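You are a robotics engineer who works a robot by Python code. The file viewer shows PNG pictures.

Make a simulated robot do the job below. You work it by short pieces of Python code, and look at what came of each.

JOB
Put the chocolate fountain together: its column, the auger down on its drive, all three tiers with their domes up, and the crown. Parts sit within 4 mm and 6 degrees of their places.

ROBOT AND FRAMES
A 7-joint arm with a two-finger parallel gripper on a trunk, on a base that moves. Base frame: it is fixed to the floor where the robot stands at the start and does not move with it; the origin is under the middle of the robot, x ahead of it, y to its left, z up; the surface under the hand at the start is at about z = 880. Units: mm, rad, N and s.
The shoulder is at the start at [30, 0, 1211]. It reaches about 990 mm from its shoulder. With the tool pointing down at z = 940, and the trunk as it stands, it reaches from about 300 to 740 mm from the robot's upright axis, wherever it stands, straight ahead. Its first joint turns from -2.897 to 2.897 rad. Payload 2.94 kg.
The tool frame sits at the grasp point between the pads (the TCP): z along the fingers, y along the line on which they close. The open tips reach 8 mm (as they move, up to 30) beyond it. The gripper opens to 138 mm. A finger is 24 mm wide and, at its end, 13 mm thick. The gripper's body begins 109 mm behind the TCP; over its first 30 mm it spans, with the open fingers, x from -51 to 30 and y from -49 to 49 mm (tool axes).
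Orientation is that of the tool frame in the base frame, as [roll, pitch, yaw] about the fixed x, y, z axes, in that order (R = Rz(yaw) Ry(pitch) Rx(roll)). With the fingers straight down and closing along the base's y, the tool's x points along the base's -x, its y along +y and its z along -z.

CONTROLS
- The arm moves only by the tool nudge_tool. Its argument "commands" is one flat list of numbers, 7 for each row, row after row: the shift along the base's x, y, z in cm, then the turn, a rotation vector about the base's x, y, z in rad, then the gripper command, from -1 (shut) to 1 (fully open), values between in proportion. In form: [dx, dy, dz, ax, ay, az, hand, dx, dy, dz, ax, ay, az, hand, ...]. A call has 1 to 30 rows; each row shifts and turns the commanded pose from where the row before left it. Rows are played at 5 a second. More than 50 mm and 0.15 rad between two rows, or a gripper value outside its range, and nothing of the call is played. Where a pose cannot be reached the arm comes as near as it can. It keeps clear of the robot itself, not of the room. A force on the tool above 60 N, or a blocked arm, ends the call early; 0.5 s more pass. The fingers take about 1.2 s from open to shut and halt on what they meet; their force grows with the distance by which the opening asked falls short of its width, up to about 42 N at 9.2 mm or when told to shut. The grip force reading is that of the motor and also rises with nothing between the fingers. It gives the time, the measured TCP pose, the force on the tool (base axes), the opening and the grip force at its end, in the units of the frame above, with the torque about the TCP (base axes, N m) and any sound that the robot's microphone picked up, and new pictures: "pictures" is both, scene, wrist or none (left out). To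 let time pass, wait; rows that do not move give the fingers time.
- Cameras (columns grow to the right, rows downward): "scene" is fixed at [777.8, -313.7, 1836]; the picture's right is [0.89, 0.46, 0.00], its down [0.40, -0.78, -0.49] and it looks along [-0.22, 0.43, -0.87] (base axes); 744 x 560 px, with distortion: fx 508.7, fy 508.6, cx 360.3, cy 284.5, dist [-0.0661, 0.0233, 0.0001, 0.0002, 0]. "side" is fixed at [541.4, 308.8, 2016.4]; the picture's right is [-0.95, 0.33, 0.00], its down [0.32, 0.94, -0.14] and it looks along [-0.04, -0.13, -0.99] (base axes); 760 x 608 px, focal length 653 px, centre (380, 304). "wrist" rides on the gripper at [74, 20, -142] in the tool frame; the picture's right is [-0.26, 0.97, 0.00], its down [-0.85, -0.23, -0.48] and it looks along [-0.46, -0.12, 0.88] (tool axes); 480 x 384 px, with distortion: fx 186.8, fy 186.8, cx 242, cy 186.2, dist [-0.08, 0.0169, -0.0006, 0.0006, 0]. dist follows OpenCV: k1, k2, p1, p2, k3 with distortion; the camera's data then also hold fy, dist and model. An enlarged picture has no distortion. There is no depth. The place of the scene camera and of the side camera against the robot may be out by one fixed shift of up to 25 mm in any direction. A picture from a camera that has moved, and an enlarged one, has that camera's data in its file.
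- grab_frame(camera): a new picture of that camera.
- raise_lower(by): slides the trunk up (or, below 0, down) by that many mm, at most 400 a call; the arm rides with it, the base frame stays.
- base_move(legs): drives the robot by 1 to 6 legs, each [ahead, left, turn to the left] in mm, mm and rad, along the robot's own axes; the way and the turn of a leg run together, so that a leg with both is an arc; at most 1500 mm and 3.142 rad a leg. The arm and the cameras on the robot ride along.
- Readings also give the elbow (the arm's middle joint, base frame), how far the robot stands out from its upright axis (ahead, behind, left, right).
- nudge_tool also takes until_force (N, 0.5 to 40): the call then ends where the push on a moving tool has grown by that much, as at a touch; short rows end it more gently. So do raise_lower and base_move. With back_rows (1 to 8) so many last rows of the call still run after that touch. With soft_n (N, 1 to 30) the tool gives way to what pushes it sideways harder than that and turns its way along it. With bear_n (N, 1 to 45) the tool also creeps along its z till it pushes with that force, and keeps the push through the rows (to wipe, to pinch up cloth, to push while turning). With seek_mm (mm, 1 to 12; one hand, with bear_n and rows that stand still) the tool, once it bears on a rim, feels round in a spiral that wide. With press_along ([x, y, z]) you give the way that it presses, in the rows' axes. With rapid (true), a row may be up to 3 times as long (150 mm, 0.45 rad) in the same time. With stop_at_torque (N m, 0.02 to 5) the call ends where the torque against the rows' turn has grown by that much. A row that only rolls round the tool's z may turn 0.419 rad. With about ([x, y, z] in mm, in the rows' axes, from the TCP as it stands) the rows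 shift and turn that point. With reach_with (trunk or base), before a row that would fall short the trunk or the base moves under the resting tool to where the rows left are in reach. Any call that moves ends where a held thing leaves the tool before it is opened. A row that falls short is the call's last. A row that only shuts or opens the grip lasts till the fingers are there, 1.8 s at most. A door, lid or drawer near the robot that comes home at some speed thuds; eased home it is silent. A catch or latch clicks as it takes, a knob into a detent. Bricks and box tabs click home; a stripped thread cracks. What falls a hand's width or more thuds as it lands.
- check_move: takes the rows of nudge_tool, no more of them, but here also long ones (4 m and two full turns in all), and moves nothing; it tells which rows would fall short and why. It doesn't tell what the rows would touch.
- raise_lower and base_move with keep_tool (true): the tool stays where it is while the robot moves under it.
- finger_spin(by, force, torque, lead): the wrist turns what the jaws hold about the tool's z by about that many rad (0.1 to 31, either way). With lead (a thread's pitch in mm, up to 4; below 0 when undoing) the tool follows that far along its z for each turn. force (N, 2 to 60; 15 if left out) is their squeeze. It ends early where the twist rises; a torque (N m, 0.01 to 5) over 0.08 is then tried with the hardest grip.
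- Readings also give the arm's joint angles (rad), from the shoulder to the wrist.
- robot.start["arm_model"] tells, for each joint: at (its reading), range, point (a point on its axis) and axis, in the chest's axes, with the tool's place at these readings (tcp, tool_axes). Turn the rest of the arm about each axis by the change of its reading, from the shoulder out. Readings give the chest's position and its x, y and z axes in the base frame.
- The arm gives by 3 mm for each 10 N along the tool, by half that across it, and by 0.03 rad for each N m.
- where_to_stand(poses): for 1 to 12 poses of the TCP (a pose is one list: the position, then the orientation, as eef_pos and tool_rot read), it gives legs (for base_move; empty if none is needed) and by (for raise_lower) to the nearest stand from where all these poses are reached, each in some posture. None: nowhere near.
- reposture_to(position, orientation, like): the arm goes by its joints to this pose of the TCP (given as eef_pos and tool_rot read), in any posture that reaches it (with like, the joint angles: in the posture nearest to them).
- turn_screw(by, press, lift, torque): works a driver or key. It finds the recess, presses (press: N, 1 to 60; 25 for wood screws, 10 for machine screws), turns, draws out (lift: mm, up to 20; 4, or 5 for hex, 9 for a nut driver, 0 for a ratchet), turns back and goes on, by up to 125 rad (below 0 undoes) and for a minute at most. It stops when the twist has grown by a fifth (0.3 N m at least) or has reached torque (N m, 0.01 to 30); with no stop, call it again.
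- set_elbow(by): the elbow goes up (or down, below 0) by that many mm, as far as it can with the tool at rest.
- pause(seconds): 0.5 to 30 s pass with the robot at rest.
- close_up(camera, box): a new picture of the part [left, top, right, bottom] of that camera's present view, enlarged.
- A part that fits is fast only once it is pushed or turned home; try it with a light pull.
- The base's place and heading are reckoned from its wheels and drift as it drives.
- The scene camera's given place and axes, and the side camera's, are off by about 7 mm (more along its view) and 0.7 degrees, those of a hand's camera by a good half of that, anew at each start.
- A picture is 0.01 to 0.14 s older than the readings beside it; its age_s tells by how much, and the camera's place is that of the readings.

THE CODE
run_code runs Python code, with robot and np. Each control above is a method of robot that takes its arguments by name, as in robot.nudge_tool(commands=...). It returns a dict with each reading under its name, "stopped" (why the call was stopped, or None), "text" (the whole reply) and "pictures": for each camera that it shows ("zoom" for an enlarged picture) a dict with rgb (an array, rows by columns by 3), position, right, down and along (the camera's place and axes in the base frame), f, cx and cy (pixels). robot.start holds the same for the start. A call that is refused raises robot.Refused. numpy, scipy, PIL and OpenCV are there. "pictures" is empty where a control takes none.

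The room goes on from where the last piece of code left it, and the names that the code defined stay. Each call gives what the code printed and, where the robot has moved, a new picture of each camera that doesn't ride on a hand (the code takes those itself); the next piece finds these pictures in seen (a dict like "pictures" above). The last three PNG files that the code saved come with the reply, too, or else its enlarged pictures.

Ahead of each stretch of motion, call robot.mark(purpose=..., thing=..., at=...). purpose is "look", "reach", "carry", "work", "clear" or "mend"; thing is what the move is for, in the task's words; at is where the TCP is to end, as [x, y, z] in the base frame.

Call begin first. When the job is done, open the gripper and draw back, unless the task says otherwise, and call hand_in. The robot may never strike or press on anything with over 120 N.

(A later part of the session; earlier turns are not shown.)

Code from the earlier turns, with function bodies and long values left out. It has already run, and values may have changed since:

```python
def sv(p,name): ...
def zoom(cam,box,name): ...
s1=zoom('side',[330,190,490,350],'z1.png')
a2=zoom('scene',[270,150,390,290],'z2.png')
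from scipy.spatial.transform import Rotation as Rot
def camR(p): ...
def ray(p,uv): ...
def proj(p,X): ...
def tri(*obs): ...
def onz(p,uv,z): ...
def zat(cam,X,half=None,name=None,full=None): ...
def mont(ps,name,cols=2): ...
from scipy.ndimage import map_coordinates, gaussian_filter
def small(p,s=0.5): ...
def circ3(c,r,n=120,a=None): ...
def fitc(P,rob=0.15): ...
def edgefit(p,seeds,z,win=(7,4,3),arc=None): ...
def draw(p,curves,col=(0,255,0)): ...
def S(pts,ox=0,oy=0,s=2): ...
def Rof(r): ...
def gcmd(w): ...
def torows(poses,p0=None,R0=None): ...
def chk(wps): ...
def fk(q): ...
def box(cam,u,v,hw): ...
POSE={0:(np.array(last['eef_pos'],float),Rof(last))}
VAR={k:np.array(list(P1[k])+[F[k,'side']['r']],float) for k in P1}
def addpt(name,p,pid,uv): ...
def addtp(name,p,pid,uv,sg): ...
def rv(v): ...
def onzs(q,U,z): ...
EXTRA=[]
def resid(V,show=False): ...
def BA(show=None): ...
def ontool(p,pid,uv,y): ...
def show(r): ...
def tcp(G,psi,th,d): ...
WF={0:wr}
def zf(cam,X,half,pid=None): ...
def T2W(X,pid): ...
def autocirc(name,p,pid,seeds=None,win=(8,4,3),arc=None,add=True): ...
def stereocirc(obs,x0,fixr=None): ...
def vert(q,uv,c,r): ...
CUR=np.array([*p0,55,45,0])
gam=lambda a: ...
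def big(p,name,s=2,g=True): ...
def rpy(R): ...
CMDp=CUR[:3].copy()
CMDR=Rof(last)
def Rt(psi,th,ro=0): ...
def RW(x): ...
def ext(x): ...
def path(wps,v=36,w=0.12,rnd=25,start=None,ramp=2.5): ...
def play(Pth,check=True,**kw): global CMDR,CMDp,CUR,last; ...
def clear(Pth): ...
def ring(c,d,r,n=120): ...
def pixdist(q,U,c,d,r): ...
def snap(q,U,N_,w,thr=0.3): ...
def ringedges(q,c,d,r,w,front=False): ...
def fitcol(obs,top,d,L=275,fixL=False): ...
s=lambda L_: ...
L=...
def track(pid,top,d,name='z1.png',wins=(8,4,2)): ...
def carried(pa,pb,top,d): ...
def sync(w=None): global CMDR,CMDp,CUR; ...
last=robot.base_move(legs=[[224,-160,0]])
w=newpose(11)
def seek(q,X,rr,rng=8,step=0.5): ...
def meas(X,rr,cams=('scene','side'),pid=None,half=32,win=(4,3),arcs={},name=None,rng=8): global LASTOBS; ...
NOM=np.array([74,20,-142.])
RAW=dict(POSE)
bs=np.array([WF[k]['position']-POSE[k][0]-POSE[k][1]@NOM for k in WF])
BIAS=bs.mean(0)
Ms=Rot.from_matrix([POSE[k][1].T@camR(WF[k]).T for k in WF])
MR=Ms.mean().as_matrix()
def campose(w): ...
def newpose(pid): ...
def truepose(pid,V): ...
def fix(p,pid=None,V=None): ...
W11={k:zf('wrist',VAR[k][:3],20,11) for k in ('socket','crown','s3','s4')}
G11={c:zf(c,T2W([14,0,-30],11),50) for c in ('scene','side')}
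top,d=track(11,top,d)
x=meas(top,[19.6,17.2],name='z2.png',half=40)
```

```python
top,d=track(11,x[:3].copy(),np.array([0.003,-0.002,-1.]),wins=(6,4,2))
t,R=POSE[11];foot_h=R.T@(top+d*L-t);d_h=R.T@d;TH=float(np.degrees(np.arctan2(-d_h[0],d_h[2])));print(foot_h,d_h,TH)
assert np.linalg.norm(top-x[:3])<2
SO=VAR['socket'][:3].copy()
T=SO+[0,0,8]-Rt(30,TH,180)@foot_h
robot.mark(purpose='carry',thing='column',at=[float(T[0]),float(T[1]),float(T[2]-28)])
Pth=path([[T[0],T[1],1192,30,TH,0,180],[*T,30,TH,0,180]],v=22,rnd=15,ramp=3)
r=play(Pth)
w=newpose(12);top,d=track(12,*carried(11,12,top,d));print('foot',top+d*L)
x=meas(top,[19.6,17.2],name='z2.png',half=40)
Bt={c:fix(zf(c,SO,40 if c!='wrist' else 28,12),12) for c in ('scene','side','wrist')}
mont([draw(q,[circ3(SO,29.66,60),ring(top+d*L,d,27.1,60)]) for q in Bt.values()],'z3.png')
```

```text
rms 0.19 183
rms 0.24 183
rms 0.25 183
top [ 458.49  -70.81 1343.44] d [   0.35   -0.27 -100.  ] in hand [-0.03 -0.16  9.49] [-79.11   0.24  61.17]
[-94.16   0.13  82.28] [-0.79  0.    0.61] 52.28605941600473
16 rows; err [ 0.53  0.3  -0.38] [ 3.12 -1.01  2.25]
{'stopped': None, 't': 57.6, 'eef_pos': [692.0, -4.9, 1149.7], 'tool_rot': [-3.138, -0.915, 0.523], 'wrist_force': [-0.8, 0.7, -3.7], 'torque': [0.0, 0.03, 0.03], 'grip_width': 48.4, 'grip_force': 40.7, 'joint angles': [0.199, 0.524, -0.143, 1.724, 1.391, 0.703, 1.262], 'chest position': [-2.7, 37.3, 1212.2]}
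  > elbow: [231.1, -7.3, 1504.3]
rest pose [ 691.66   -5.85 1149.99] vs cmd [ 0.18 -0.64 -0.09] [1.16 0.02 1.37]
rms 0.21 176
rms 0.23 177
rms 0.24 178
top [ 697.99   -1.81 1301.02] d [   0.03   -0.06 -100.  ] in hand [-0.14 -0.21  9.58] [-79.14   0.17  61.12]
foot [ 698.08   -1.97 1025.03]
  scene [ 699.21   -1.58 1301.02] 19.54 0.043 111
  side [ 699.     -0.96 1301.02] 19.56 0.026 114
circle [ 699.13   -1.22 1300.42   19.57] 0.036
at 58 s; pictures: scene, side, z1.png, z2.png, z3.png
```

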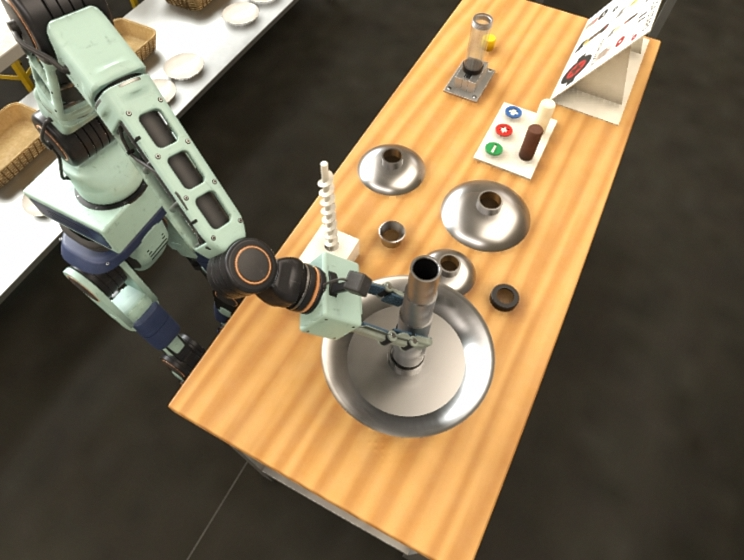

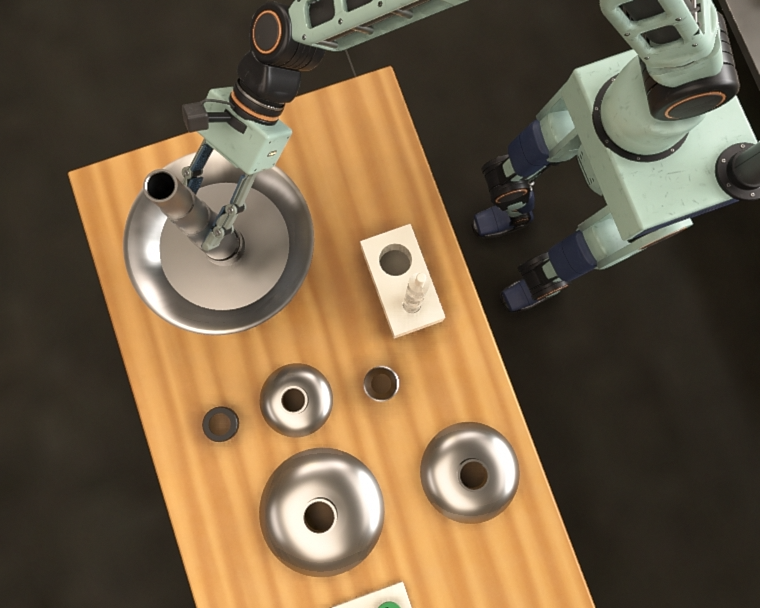

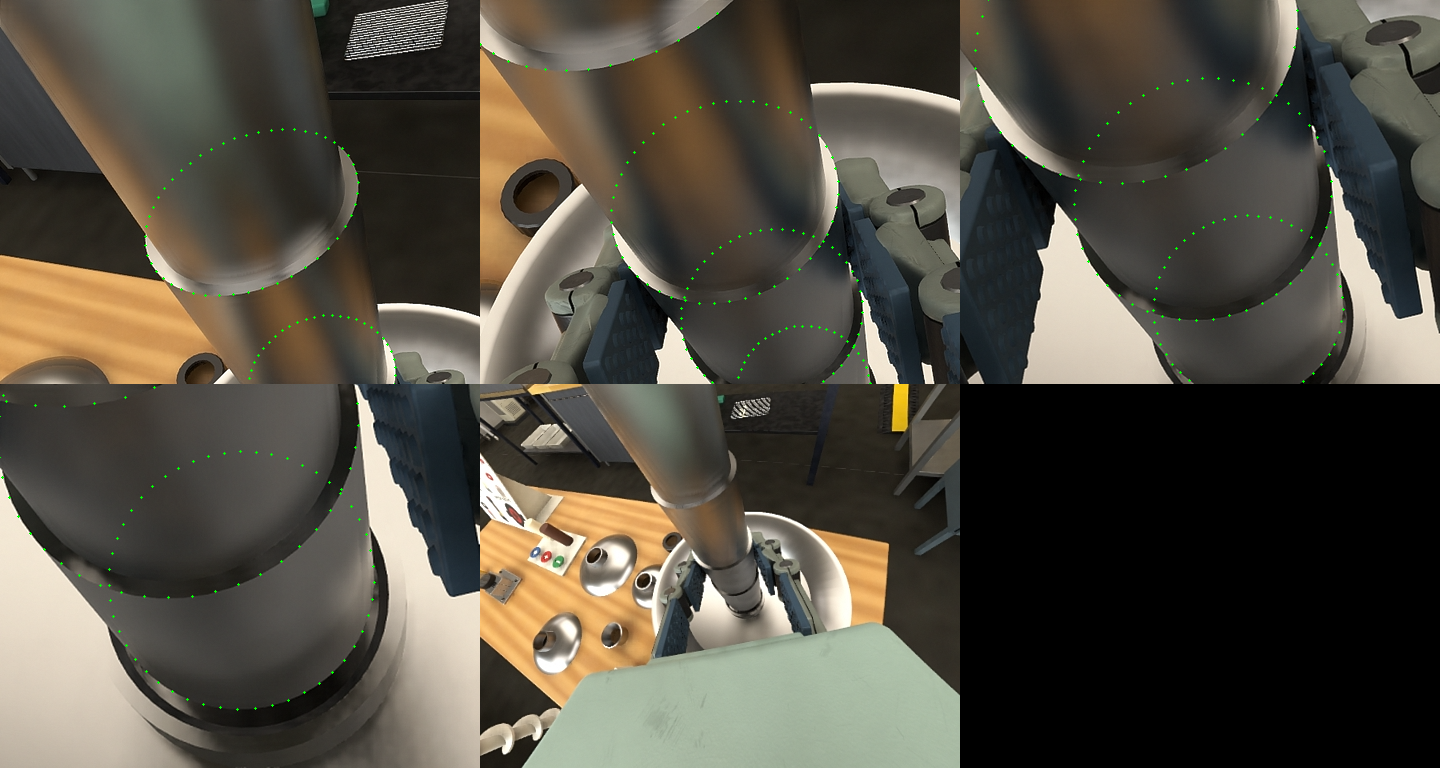

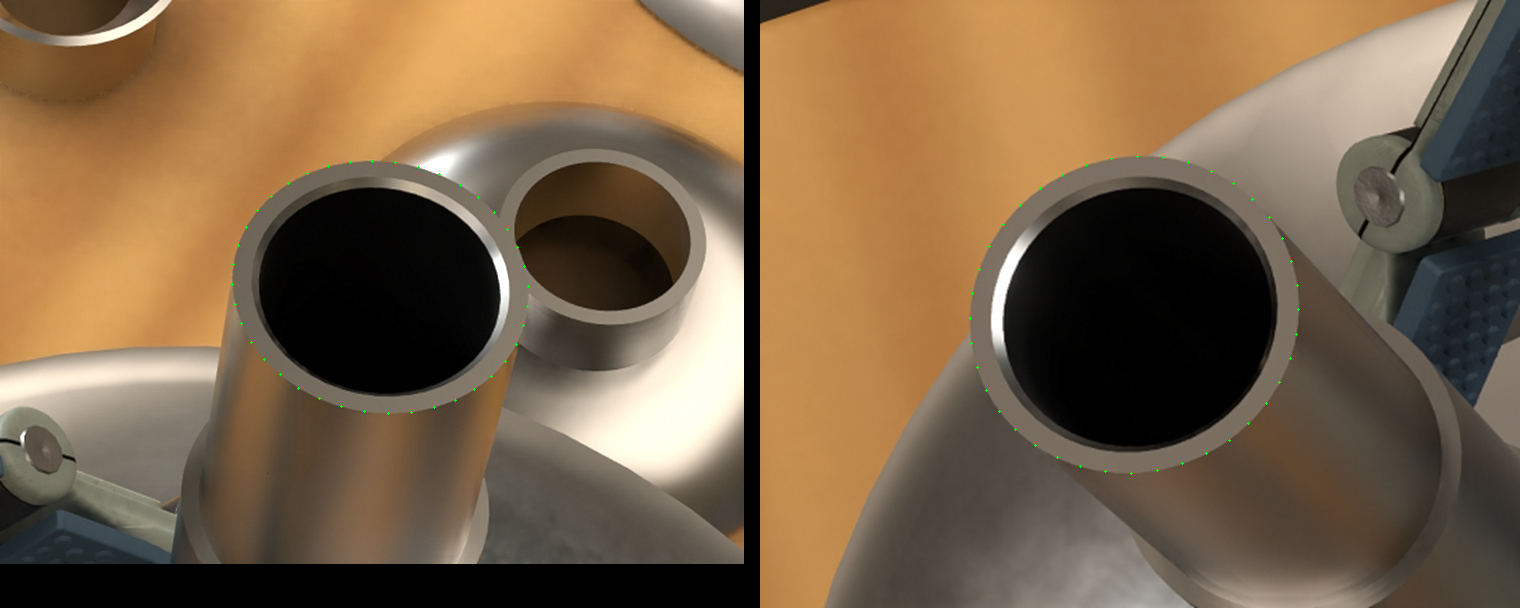

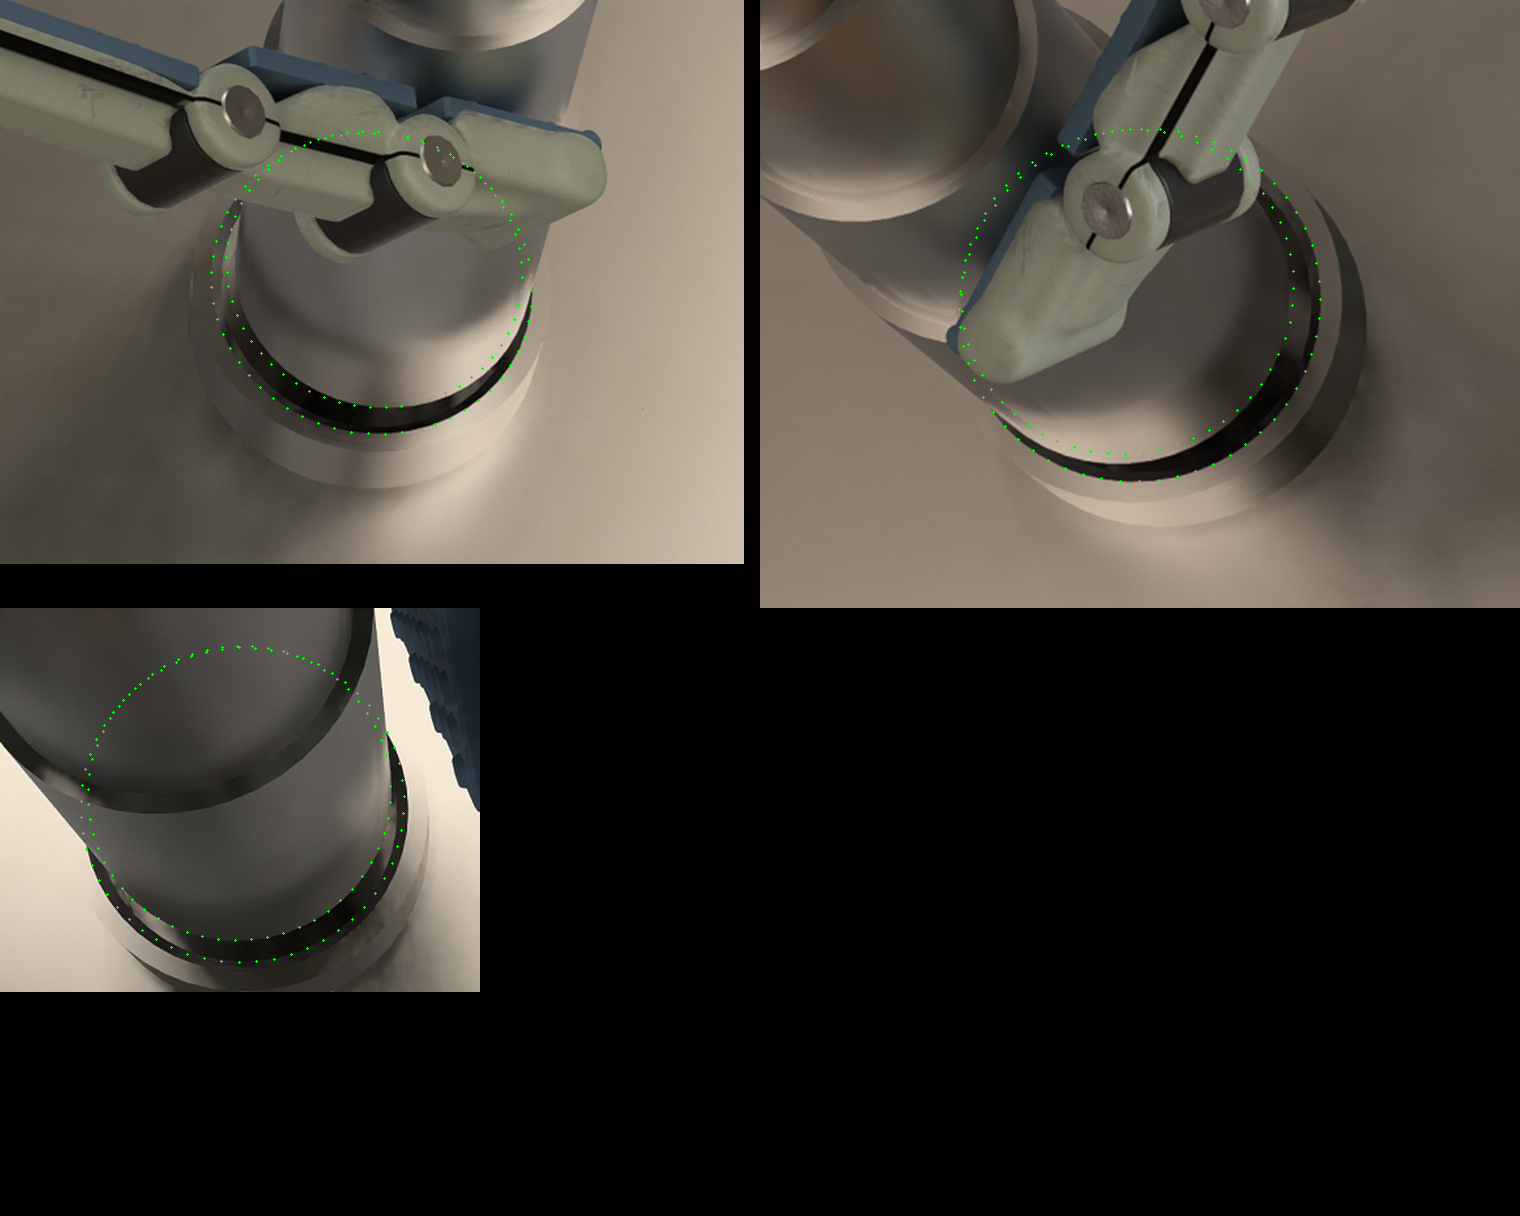

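```python
ft,e=stereocirc([(Bt['scene'],[(234,290),(300,386),(390,408),(470,382),(525,310)]),(Bt['side'],[(240,410),(355,463),(470,425),(530,330)])],[698,-1,1025,27.1],27.1);print(ft,e)
T2=T+[*np.clip(SO[:2]-ft[:2],-1.2,1.2),0]
Pth=np.array([[T2[0],T2[1],T[2]-dz,30,TH,0,180] for dz in (2,5,8,12,16,20,24,27,29,31,32)])
r=play(Pth,until_force=10)
w=newpose(13)
x=meas([SO[0],SO[1],1273],[19.6,17.2],name='z2.png',half=40)
```

```text
[ 698.84   -1.02 1023.12   27.1 ] 0.204
11 rows; err [ 0.75 -0.54  3.22] [ 3.53 -5.4  -1.13]
{'stopped': None, 't': 60.0, 'eef_pos': [691.4, -6.3, 1121.3], 'tool_rot': [-3.141, -0.919, 0.522], 'wrist_force': [-0.9, 0.0, 5.1], 'torque': [0.1, 0.11, 0.0], 'grip_width': 48.4, 'grip_force': 40.7, 'joint angles': [0.222, 0.569, -0.117, 1.745, 1.47, 0.689, 1.155], 'chest position': [-4.6, 37.5, 1212.3]}
  > elbow: [244.0, -12.3, 1496.4]
rest pose [ 690.21   -7.61 1121.66] vs cmd [-0.44 -1.85  3.57] [ 1.72 -4.89  2.53]
  scene [ 698.32   -1.86 1273.  ] 19.57 0.044 111
  side [ 698.49   -2.2  1273.  ] 19.59 0.034 103
circle [ 698.39   -2.06 1273.37   19.57] 0.043
at 60 s; pictures: scene, side, z2.png
```

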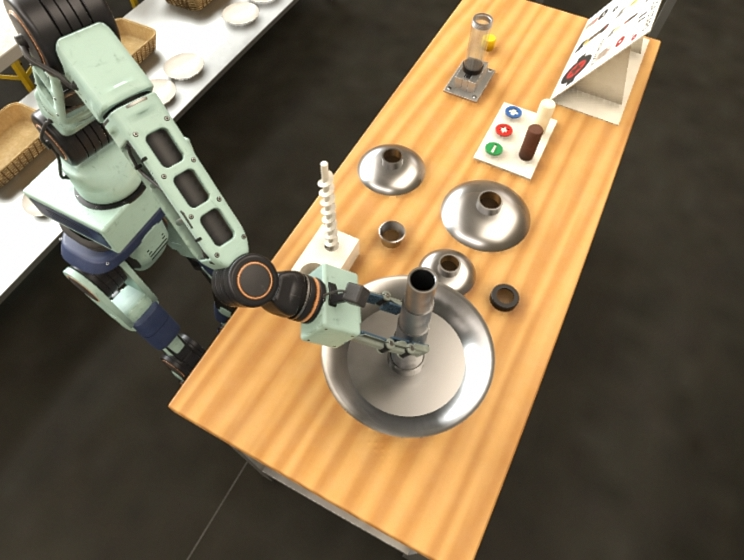

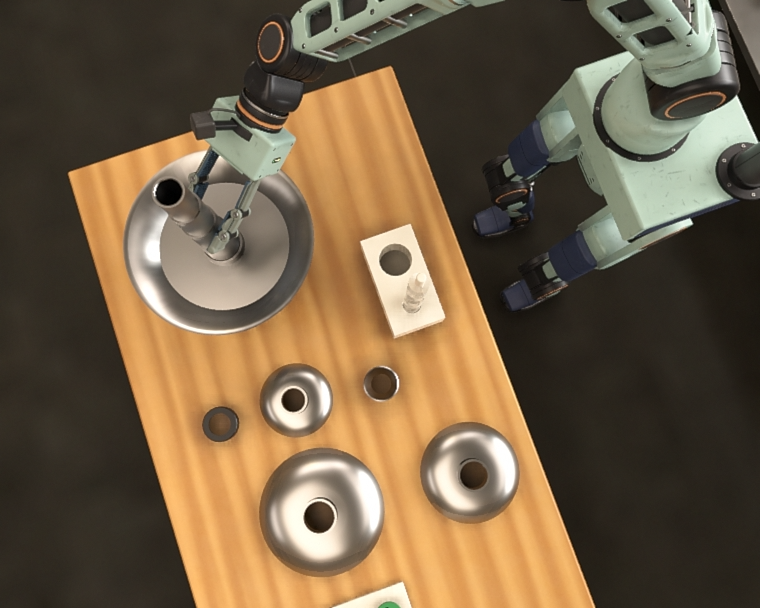

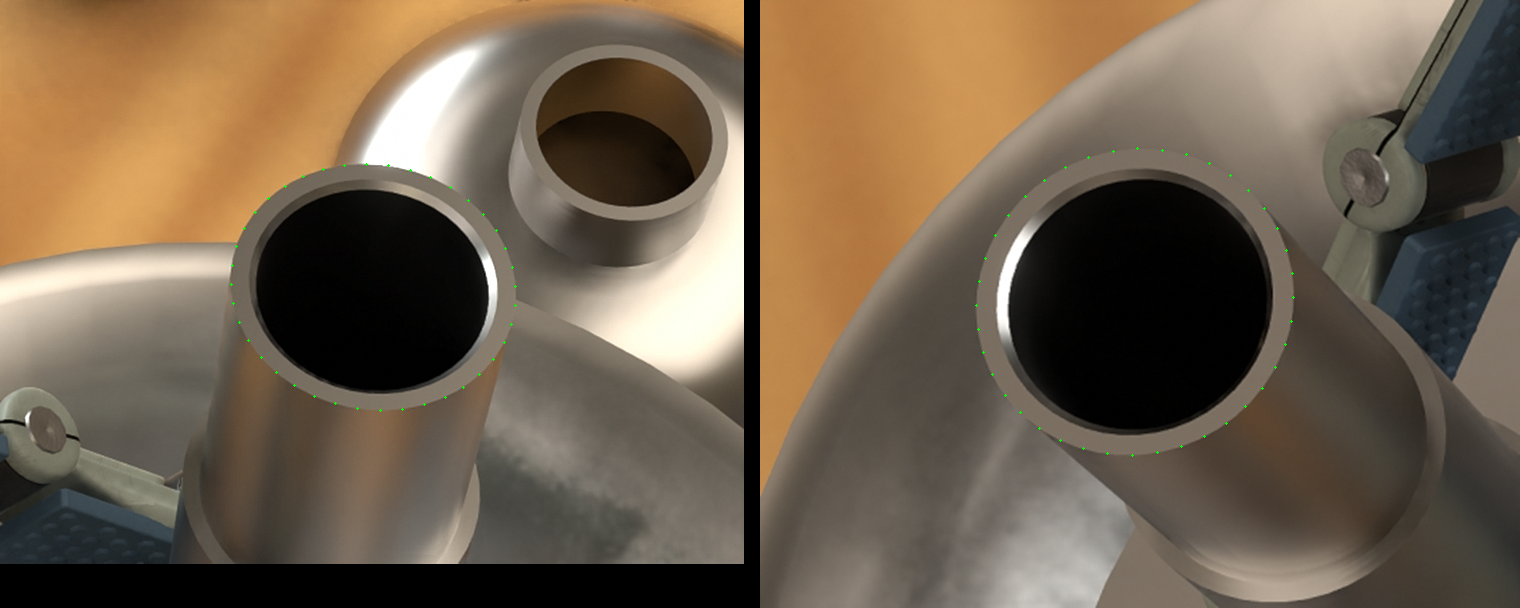

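```python
CT=x[:3].copy()
fa2,fs1=[fix(dict(p,cam=c)) for p,c in ((a2,'scene'),(s1,'side'))]
AT,_=tri((fa2,(349,54)),(fs1,(422,332)));print(AT)
A1={c:zf(c,AT-[0,0,25],26) for c in ('scene','side')}
mont([A1['scene'],A1['side']],'z1.png')
def chk(wps):
    r=robot.check_move(commands=torows([(w[:3],RW(ext(w)),0) for w in wps],CMDp,CMDR));return r['text']
def W_(G,psi,th,d=12,w=0,ro=180): return [*tcp(G,psi,th,d),psi,th,w,ro]
out=[W_([SO[0],SO[1],1116],30,TH,90),W_(AT+[0,0,0],75,68,80),W_(AT-[0,0,8],75,68),W_(AT+[0,0,120],75,68)]
for ph,pl in ((20,20),(20,70),(20,-30),(-25,-25),(0,0)):
    print(ph,pl,chk(out+[W_([540,100,1580],(75+ph)/2,68),W_([698,-2,1580],ph,68),W_([698,-2,1500],ph,68),W_([698,-2,1310],pl,68),W_([698,-2,1290],pl,68)]))
for nm,dp in (('big',25),('mid',25),('small',25),('crown',25)):
    c=VAR[nm][:3];az=np.degrees(np.arctan2(c[1]-37,c[0]-27))+dp
    print(nm,round(az),chk([out[0],W_([560,100,1250],40,48),W_(c+[0,0,120],az,48),W_(c-[0,0,5],az,48),W_(c+[0,0,200],az,48),W_([690,200,1380],40,48),W_([698,-2,1370],25,48),W_([698,-2,1100],25,48)]))
```

```text
[ 443.25  180.01 1185.24]
20 20 every row is in reach
20 70 every row is in reach
20 -30 every row is in reach
-25 -25 every row is in reach
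0 0 every row is in reach
big 57 every row is in reach
mid 72 every row is in reach
small 44 every row is in reach
crown 51 every row is in reach
at 60 s; pictures: scene, side, z1.png
```

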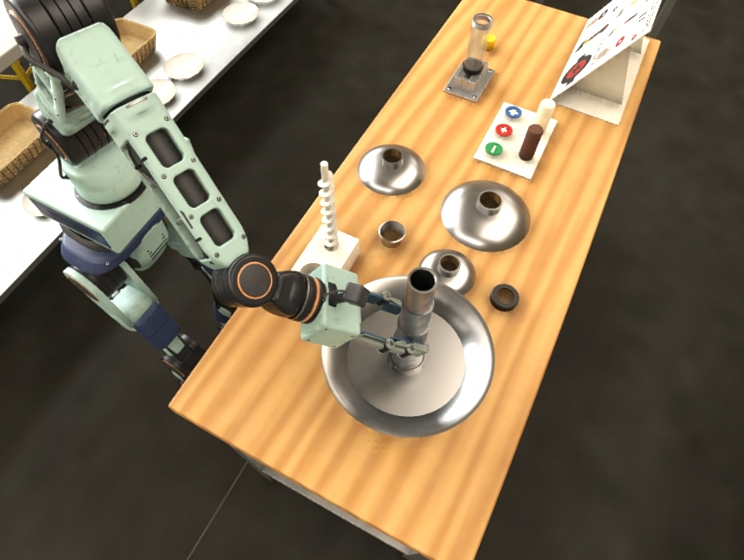

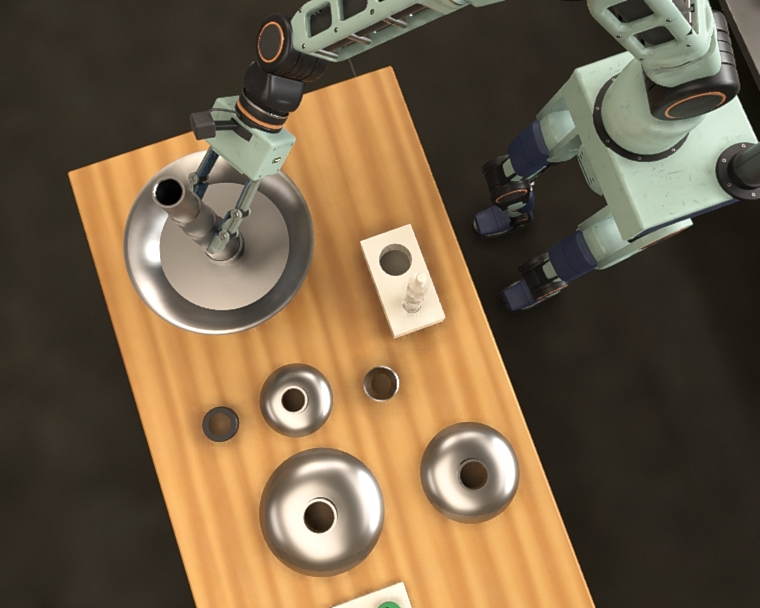

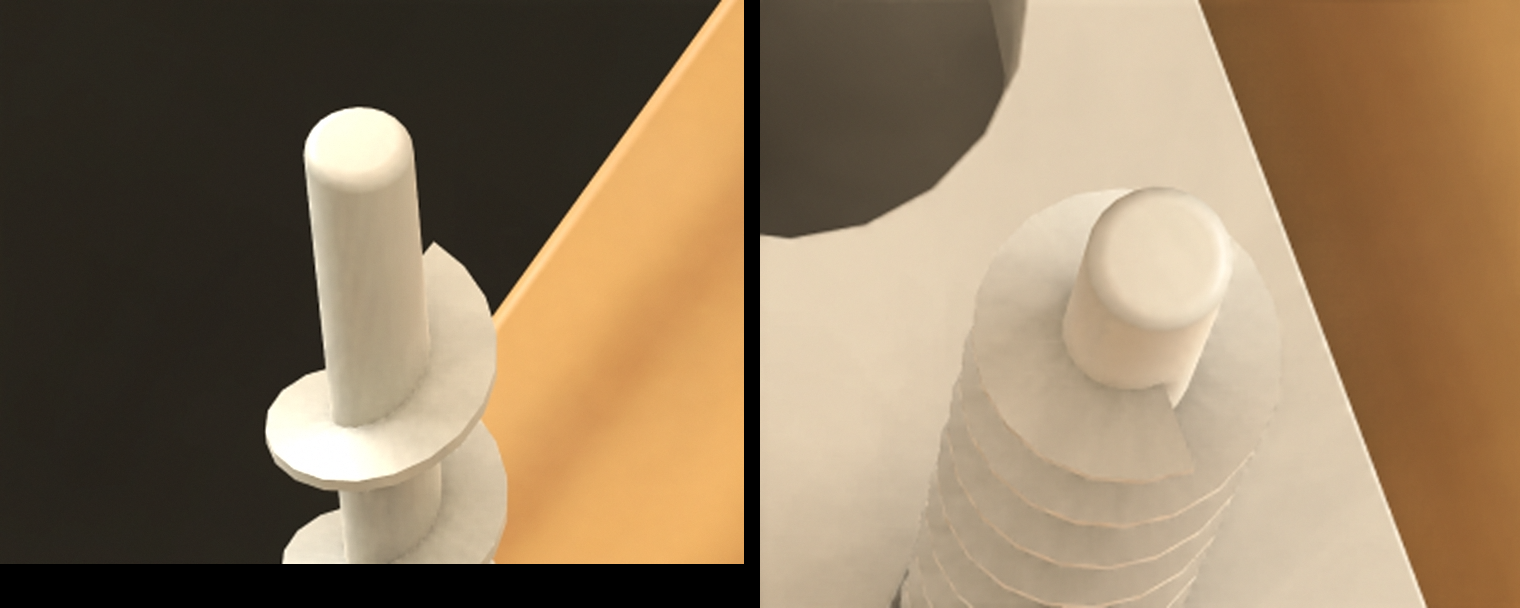

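```python
fA={c:fix(A1[c]) for c in A1}
AT,e=tri((fA['scene'],(358,143)),(fA['side'],(398,255)));print('auger top',AT,e)
FE,e=tri((fA['scene'],(434,242)),(fA['side'],(434,471)));print('flight end',FE,e,np.degrees(np.arctan2(*(FE-AT)[1::-1])),np.hypot(*(FE-AT)[:2]))
print('stub dia',np.linalg.norm(onz(fA['side'],(325,258),AT[2]-2)-onz(fA['side'],(471,258),AT[2]-2)))
p0=CUR[:3]+[0,0,2.5]
back=p0-80*Rt(30,TH)[:,2]
robot.mark(purpose='clear',thing='column',at=[float(a) for a in back])
Pa=np.array([[*p0,30,TH,62,180],[*p0,30,TH,80,180]])
GA=AT-[0,0,7]
Pb=path([[*back,30,TH,80,180],W_(GA,75,68,70,48)],v=34,rnd=25,start=Pa[-1])
r=play(np.r_[Pa,Pb[:4]])
robot.mark(purpose='reach',thing='auger',at=[float(a) for a in tcp(GA,75,68,14)])
r=play(Pb[4:],check=False)
w=newpose(14);big(w,'z1.png',2.5,False)
x=meas(CT,[19.6,17.2],half=40);CT=x[:3].copy()
A2=zf('wrist',AT-[0,0,25],32,14);A3=zf('wrist',[AT[0],AT[1],935],16,14)
mont([A2,A3],'z2.png')
```

```text
auger top [ 443.08  179.95 1184.72] [0.02 0.02]
flight end [ 442.94  195.09 1152.51] [0.01 0.01] 90.55324729657268 15.139468971159024
stub dia 12.921844212383723
6 rows; err [ 1.76 -1.58 -0.04] [-4.72  0.02 -2.3 ]
{'stopped': None, 't': 62.0, 'eef_pos': [625.2, -26.0, 1169.4], 'tool_rot': [3.135, -0.93, 0.584], 'wrist_force': [-1.0, -0.1, -0.6], 'torque': [-0.01, 0.02, -0.01], 'grip_width': 76.8, 'grip_force': 0.1, 'joint angles': [0.286, 0.387, -0.159, 1.894, 1.37, 0.815, 1.147], 'chest position': [-4.1, 38.2, 1211.8]}
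  > elbow: [184.8, -13.1, 1532.2]
9 rows; err [ 0.52 -3.66 -0.64] [ 0.91 -5.1  -1.68]
{'stopped': None, 't': 64.2, 'eef_pos': [426.8, 113.6, 1203.3], 'tool_rot': [3.129, -1.189, 1.319], 'wrist_force': [1.4, -0.5, -0.1], 'torque': [0.02, 0.0, 0.0], 'grip_width': 47.3, 'grip_force': 0.1, 'joint angles': [0.389, 0.257, -0.082, 2.192, 1.185, 1.417, 0.677], 'chest position': [-4.1, 38.1, 1211.8]}
  > elbow: [138.7, -8.2, 1551.9]
rest pose [ 426.24  114.   1203.16] vs cmd [-0.04 -3.26 -0.78] [-1.1  -6.05 -0.7 ]
  scene [ 698.36   -2.17 1273.37] 19.56 0.038 111
  side [ 698.39   -2.05 1273.37] 19.58 0.034 94
circle [ 698.38   -2.11 1273.27   19.57] 0.043
at 64 s; pictures: scene, side, z1.png, z2.png
```

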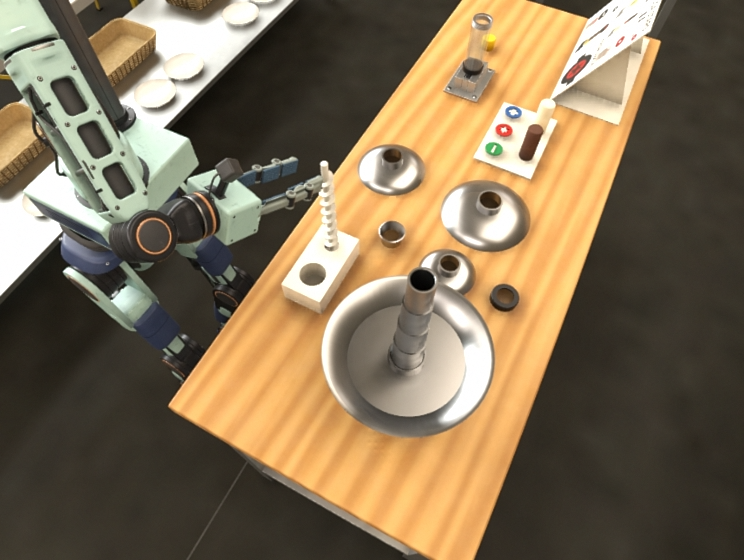

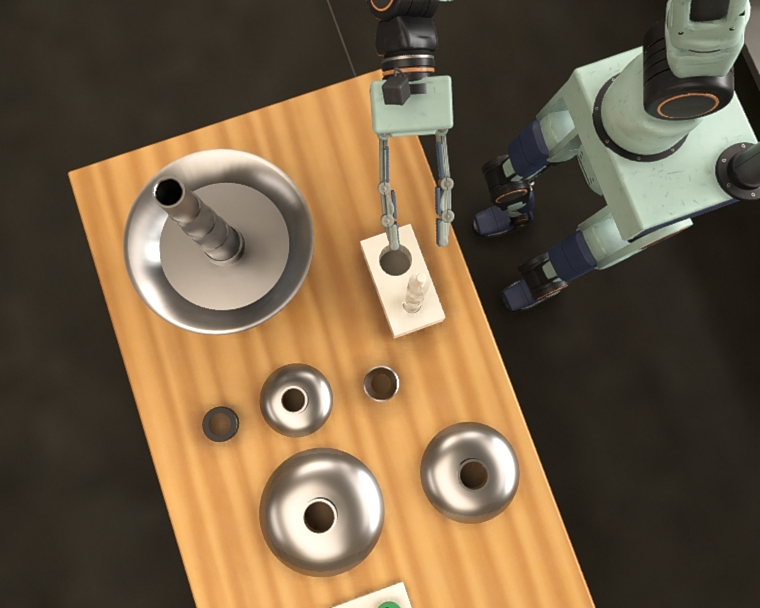

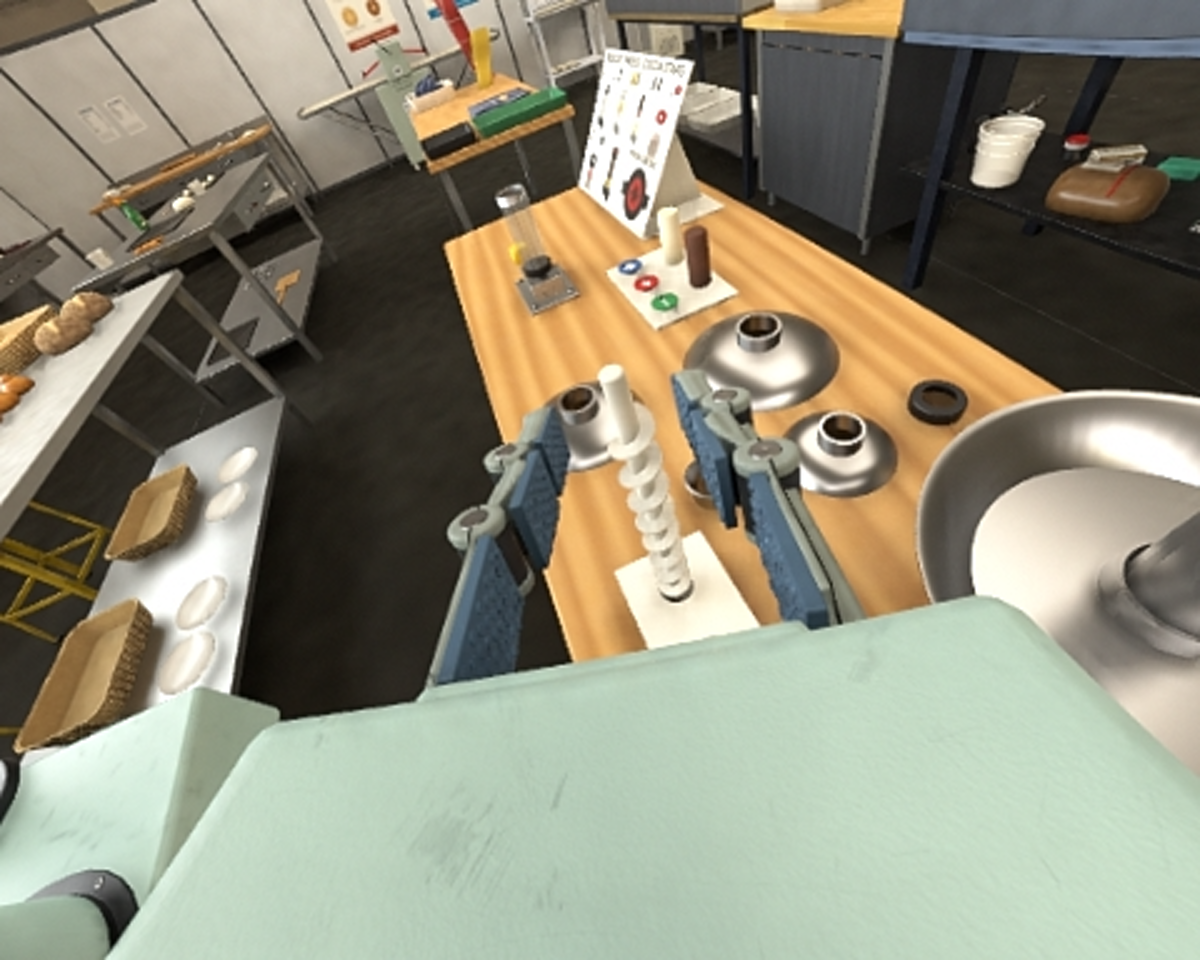

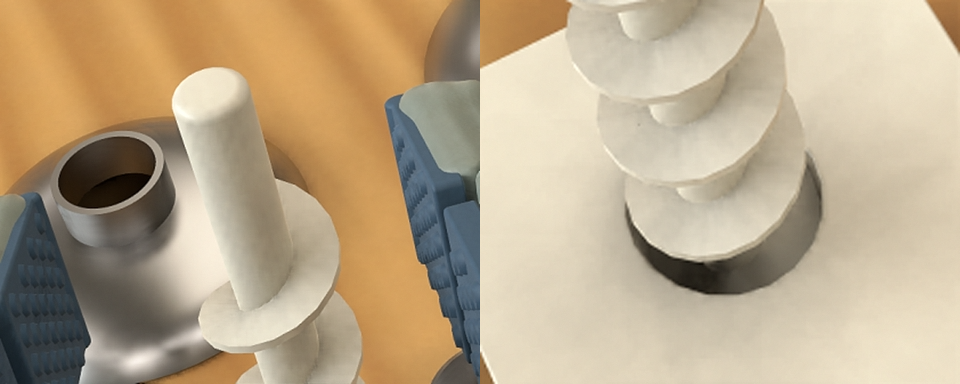

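```python
print(tri((fA['scene'],(358,143)),(fA['side'],(398,255)),(fix(A2,14),(210,91))))
print(onz(fix(A2,14),(210,91),AT[2]))
OFF=np.array([0.2,-1.8,-0.4])   # mean error of reached against commanded
CMDp=CMDp+OFF;CUR[:3]=CMDp
PA=65;TA=68
T=tcp(GA,PA,TA,17)
robot.mark(purpose='reach',thing='auger',at=[float(a) for a in T])
Pth=path([[*T,PA,TA,32,180]],v=16)
Pth=np.r_[Pth,[[*T,PA,TA,22,180],[*T,PA,TA,0,180],[*T,PA,TA,0,180]]]
r=play(Pth)
w=newpose(15)
A1={c:zf(c,AT-[0,0,25],26,15) for c in ('scene','side')};A2=zf('wrist',AT-[0,0,15],36,15)
fA={c:fix(A1[c]) for c in A1}
mont([draw(q,[circ3(AT-[0,0,1.5],6.45,24),FE[None]]) for q in (fA['scene'],fA['side'],fix(A2,15))],'z1.png')
```

```text
(array([ 443.04,  179.87, 1183.97]), array([0.55, 0.07, 0.55]))
[ 442.98  178.13 1184.72]
9 rows; err [ 1.68  0.74 -1.49] [-2.48  6.02 -3.73]
{'stopped': None, 't': 67.0, 'eef_pos': [438.1, 166.4, 1182.6], 'tool_rot': [-3.13, -1.182, 1.12], 'wrist_force': [0.4, -0.8, 0.1], 'torque': [-0.02, 0.04, 0.0], 'grip_width': 12.8, 'grip_force': 42.0, 'joint angles': [0.304, 0.188, -0.017, 2.375, 1.449, 1.189, 0.63], 'chest position': [-4.2, 38.2, 1211.8]}
  > mean force: [-0.08, -0.03, -0.17]
  > elbow: [125.0, 8.6, 1557.6]
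rest pose [ 438.36  165.46 1181.92] vs cmd [ 1.94 -0.2  -2.17] [-0.39  2.75 -4.36]
at 67 s; pictures: scene, side, z1.png
```

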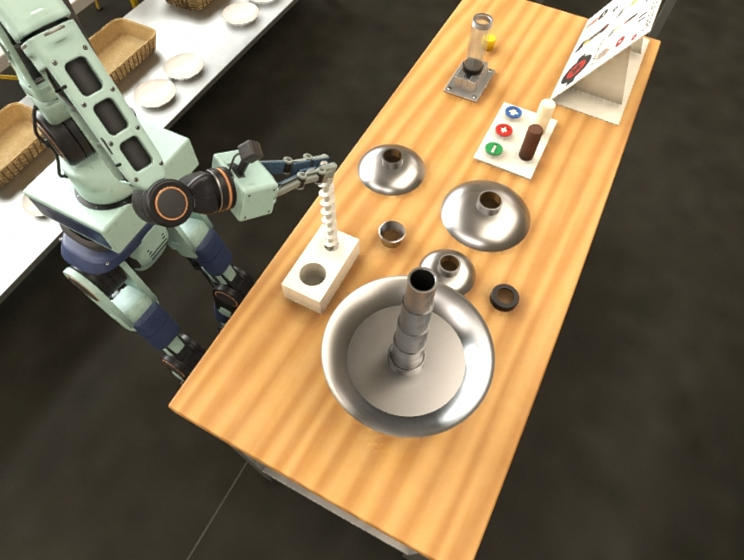

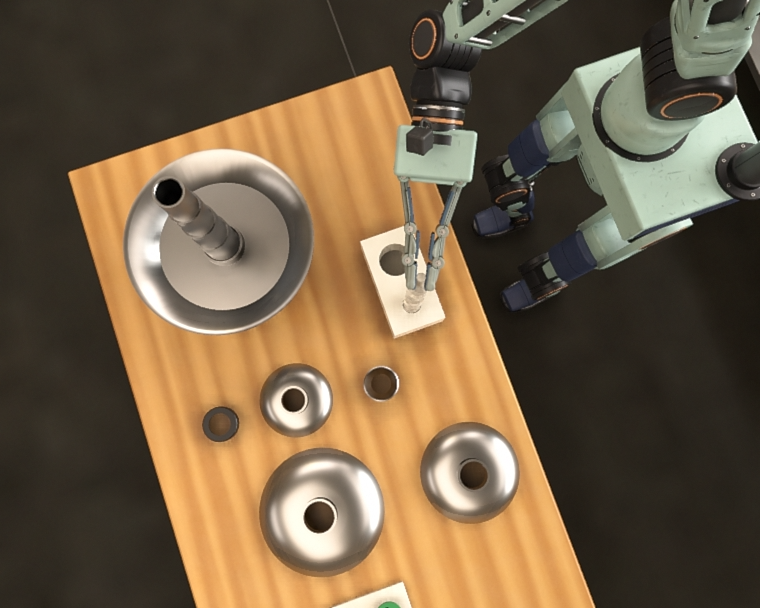

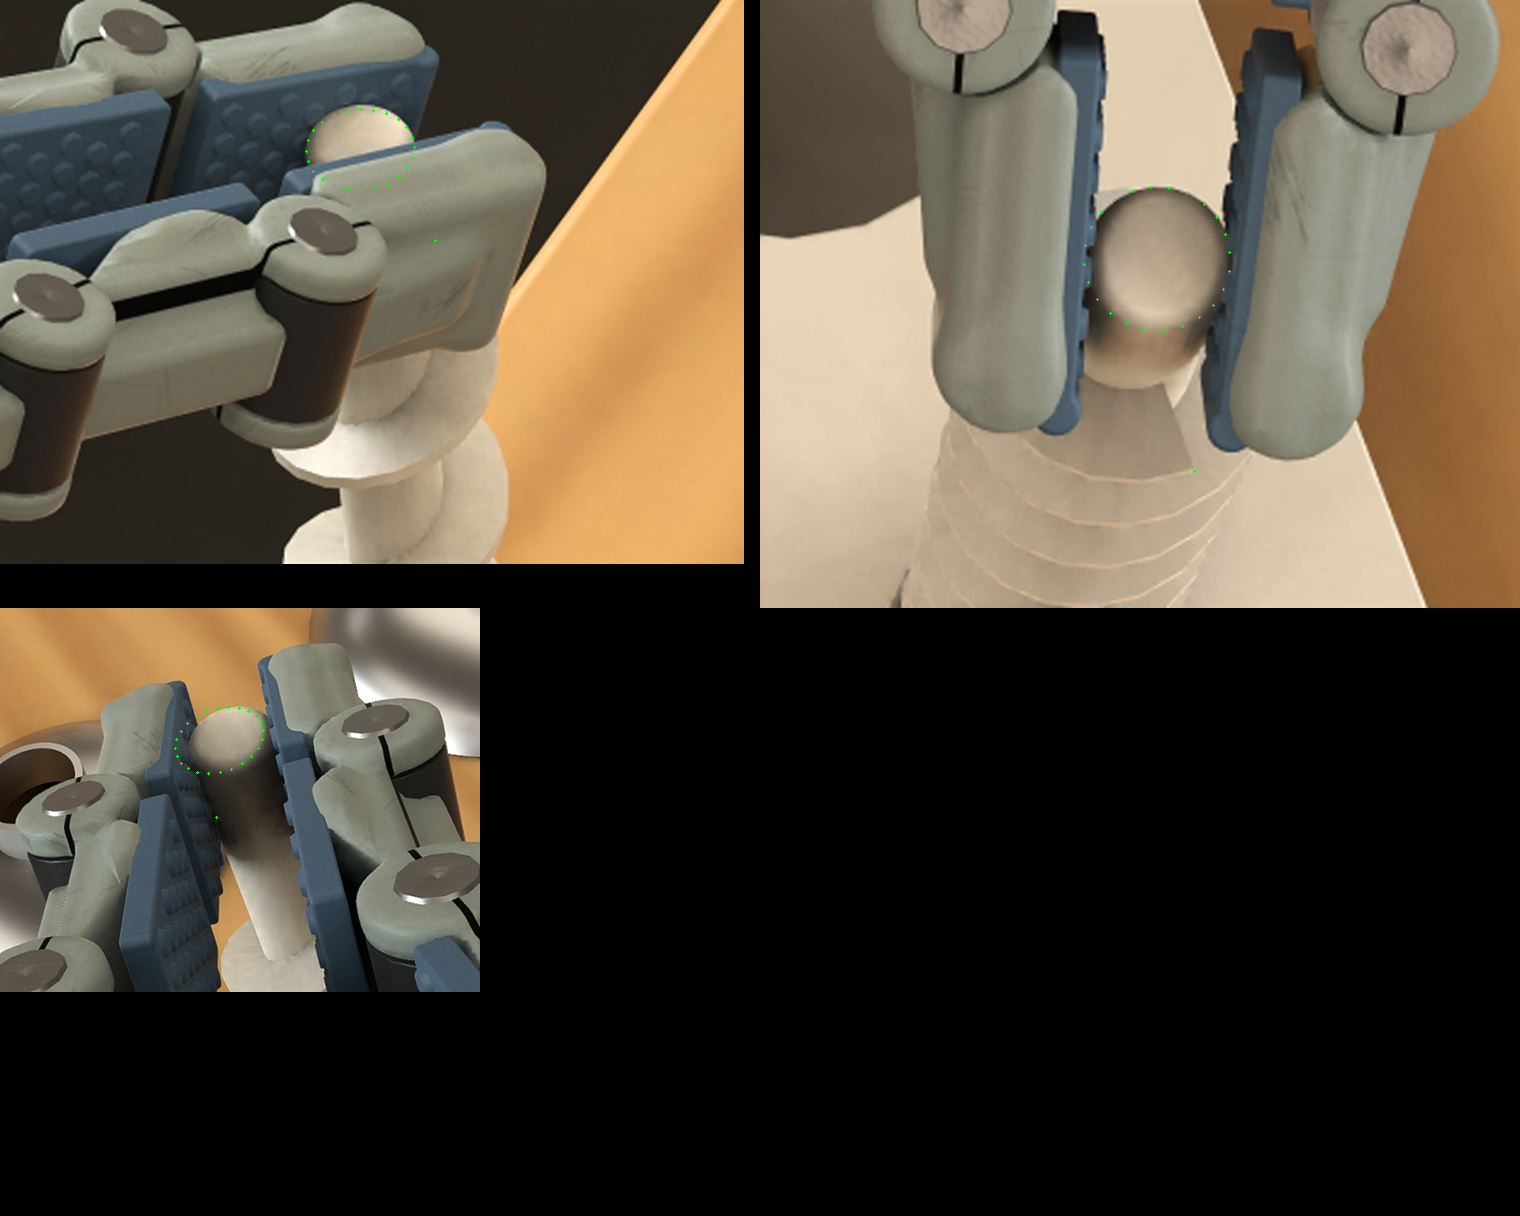

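```python
t,R=POSE[15];top_h=R.T@(AT-t);ad_h=R.T@np.array([0,0,-1.]);fe_h=R.T@(FE-t);print(top_h,ad_h)
robot.mark(purpose='carry',thing='auger',at=[688,-14,1297])
Pth=np.array([[T[0],T[1],T[2]+dz,PA,TA,0,180] for dz in [2]+list(range(5,66,5))])
r=play(Pth,until_force=8)
w=newpose(16);t,R=POSE[16];at=t+R@top_h;ad=R@ad_h;af=at+300*ad;print(at,af)
A4=zf('scene',af+[0,0,20],24);A2=zf('wrist',at-[0,0,15],36,16);A5=zf('side',at-[0,0,100],30)
mont([draw(fix(A4),[ring(af,ad,10,24)]),draw(fix(A5),[ring(at+1.5*ad,ad,6.45,24),(t+R@fe_h)[None]]),draw(fix(A2,16),[ring(at+1.5*ad,ad,6.45,24)]),w],'z1.png')
```

```text
[ 8.27 -1.92 12.96] [-0.93  0.    0.38]
14 rows; err [ 1.58 -1.06 -0.89] [ 1.16 -0.3  -3.91]
{'stopped': None, 't': 70.2, 'eef_pos': [438.0, 164.6, 1248.2], 'tool_rot': [-3.141, -1.188, 1.13], 'wrist_force': [0.0, 0.0, -0.3], 'torque': [-0.03, -0.02, 0.01], 'grip_width': 12.8, 'grip_force': 42.0, 'joint angles': [0.3, 0.033, -0.023, 2.313, 1.368, 1.227, 0.855], 'chest position': [-4.3, 38.2, 1211.8]}
  > elbow: [69.7, 22.5, 1569.9]
rest pose [ 436.95  165.78 1249.53] vs cmd [0.53 0.12 0.44] [ 2.21  1.07 -4.2 ]
[ 441.66  180.26 1252.37] [442.17 181.04 952.37]
at 70 s; pictures: scene, side, z1.png
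```

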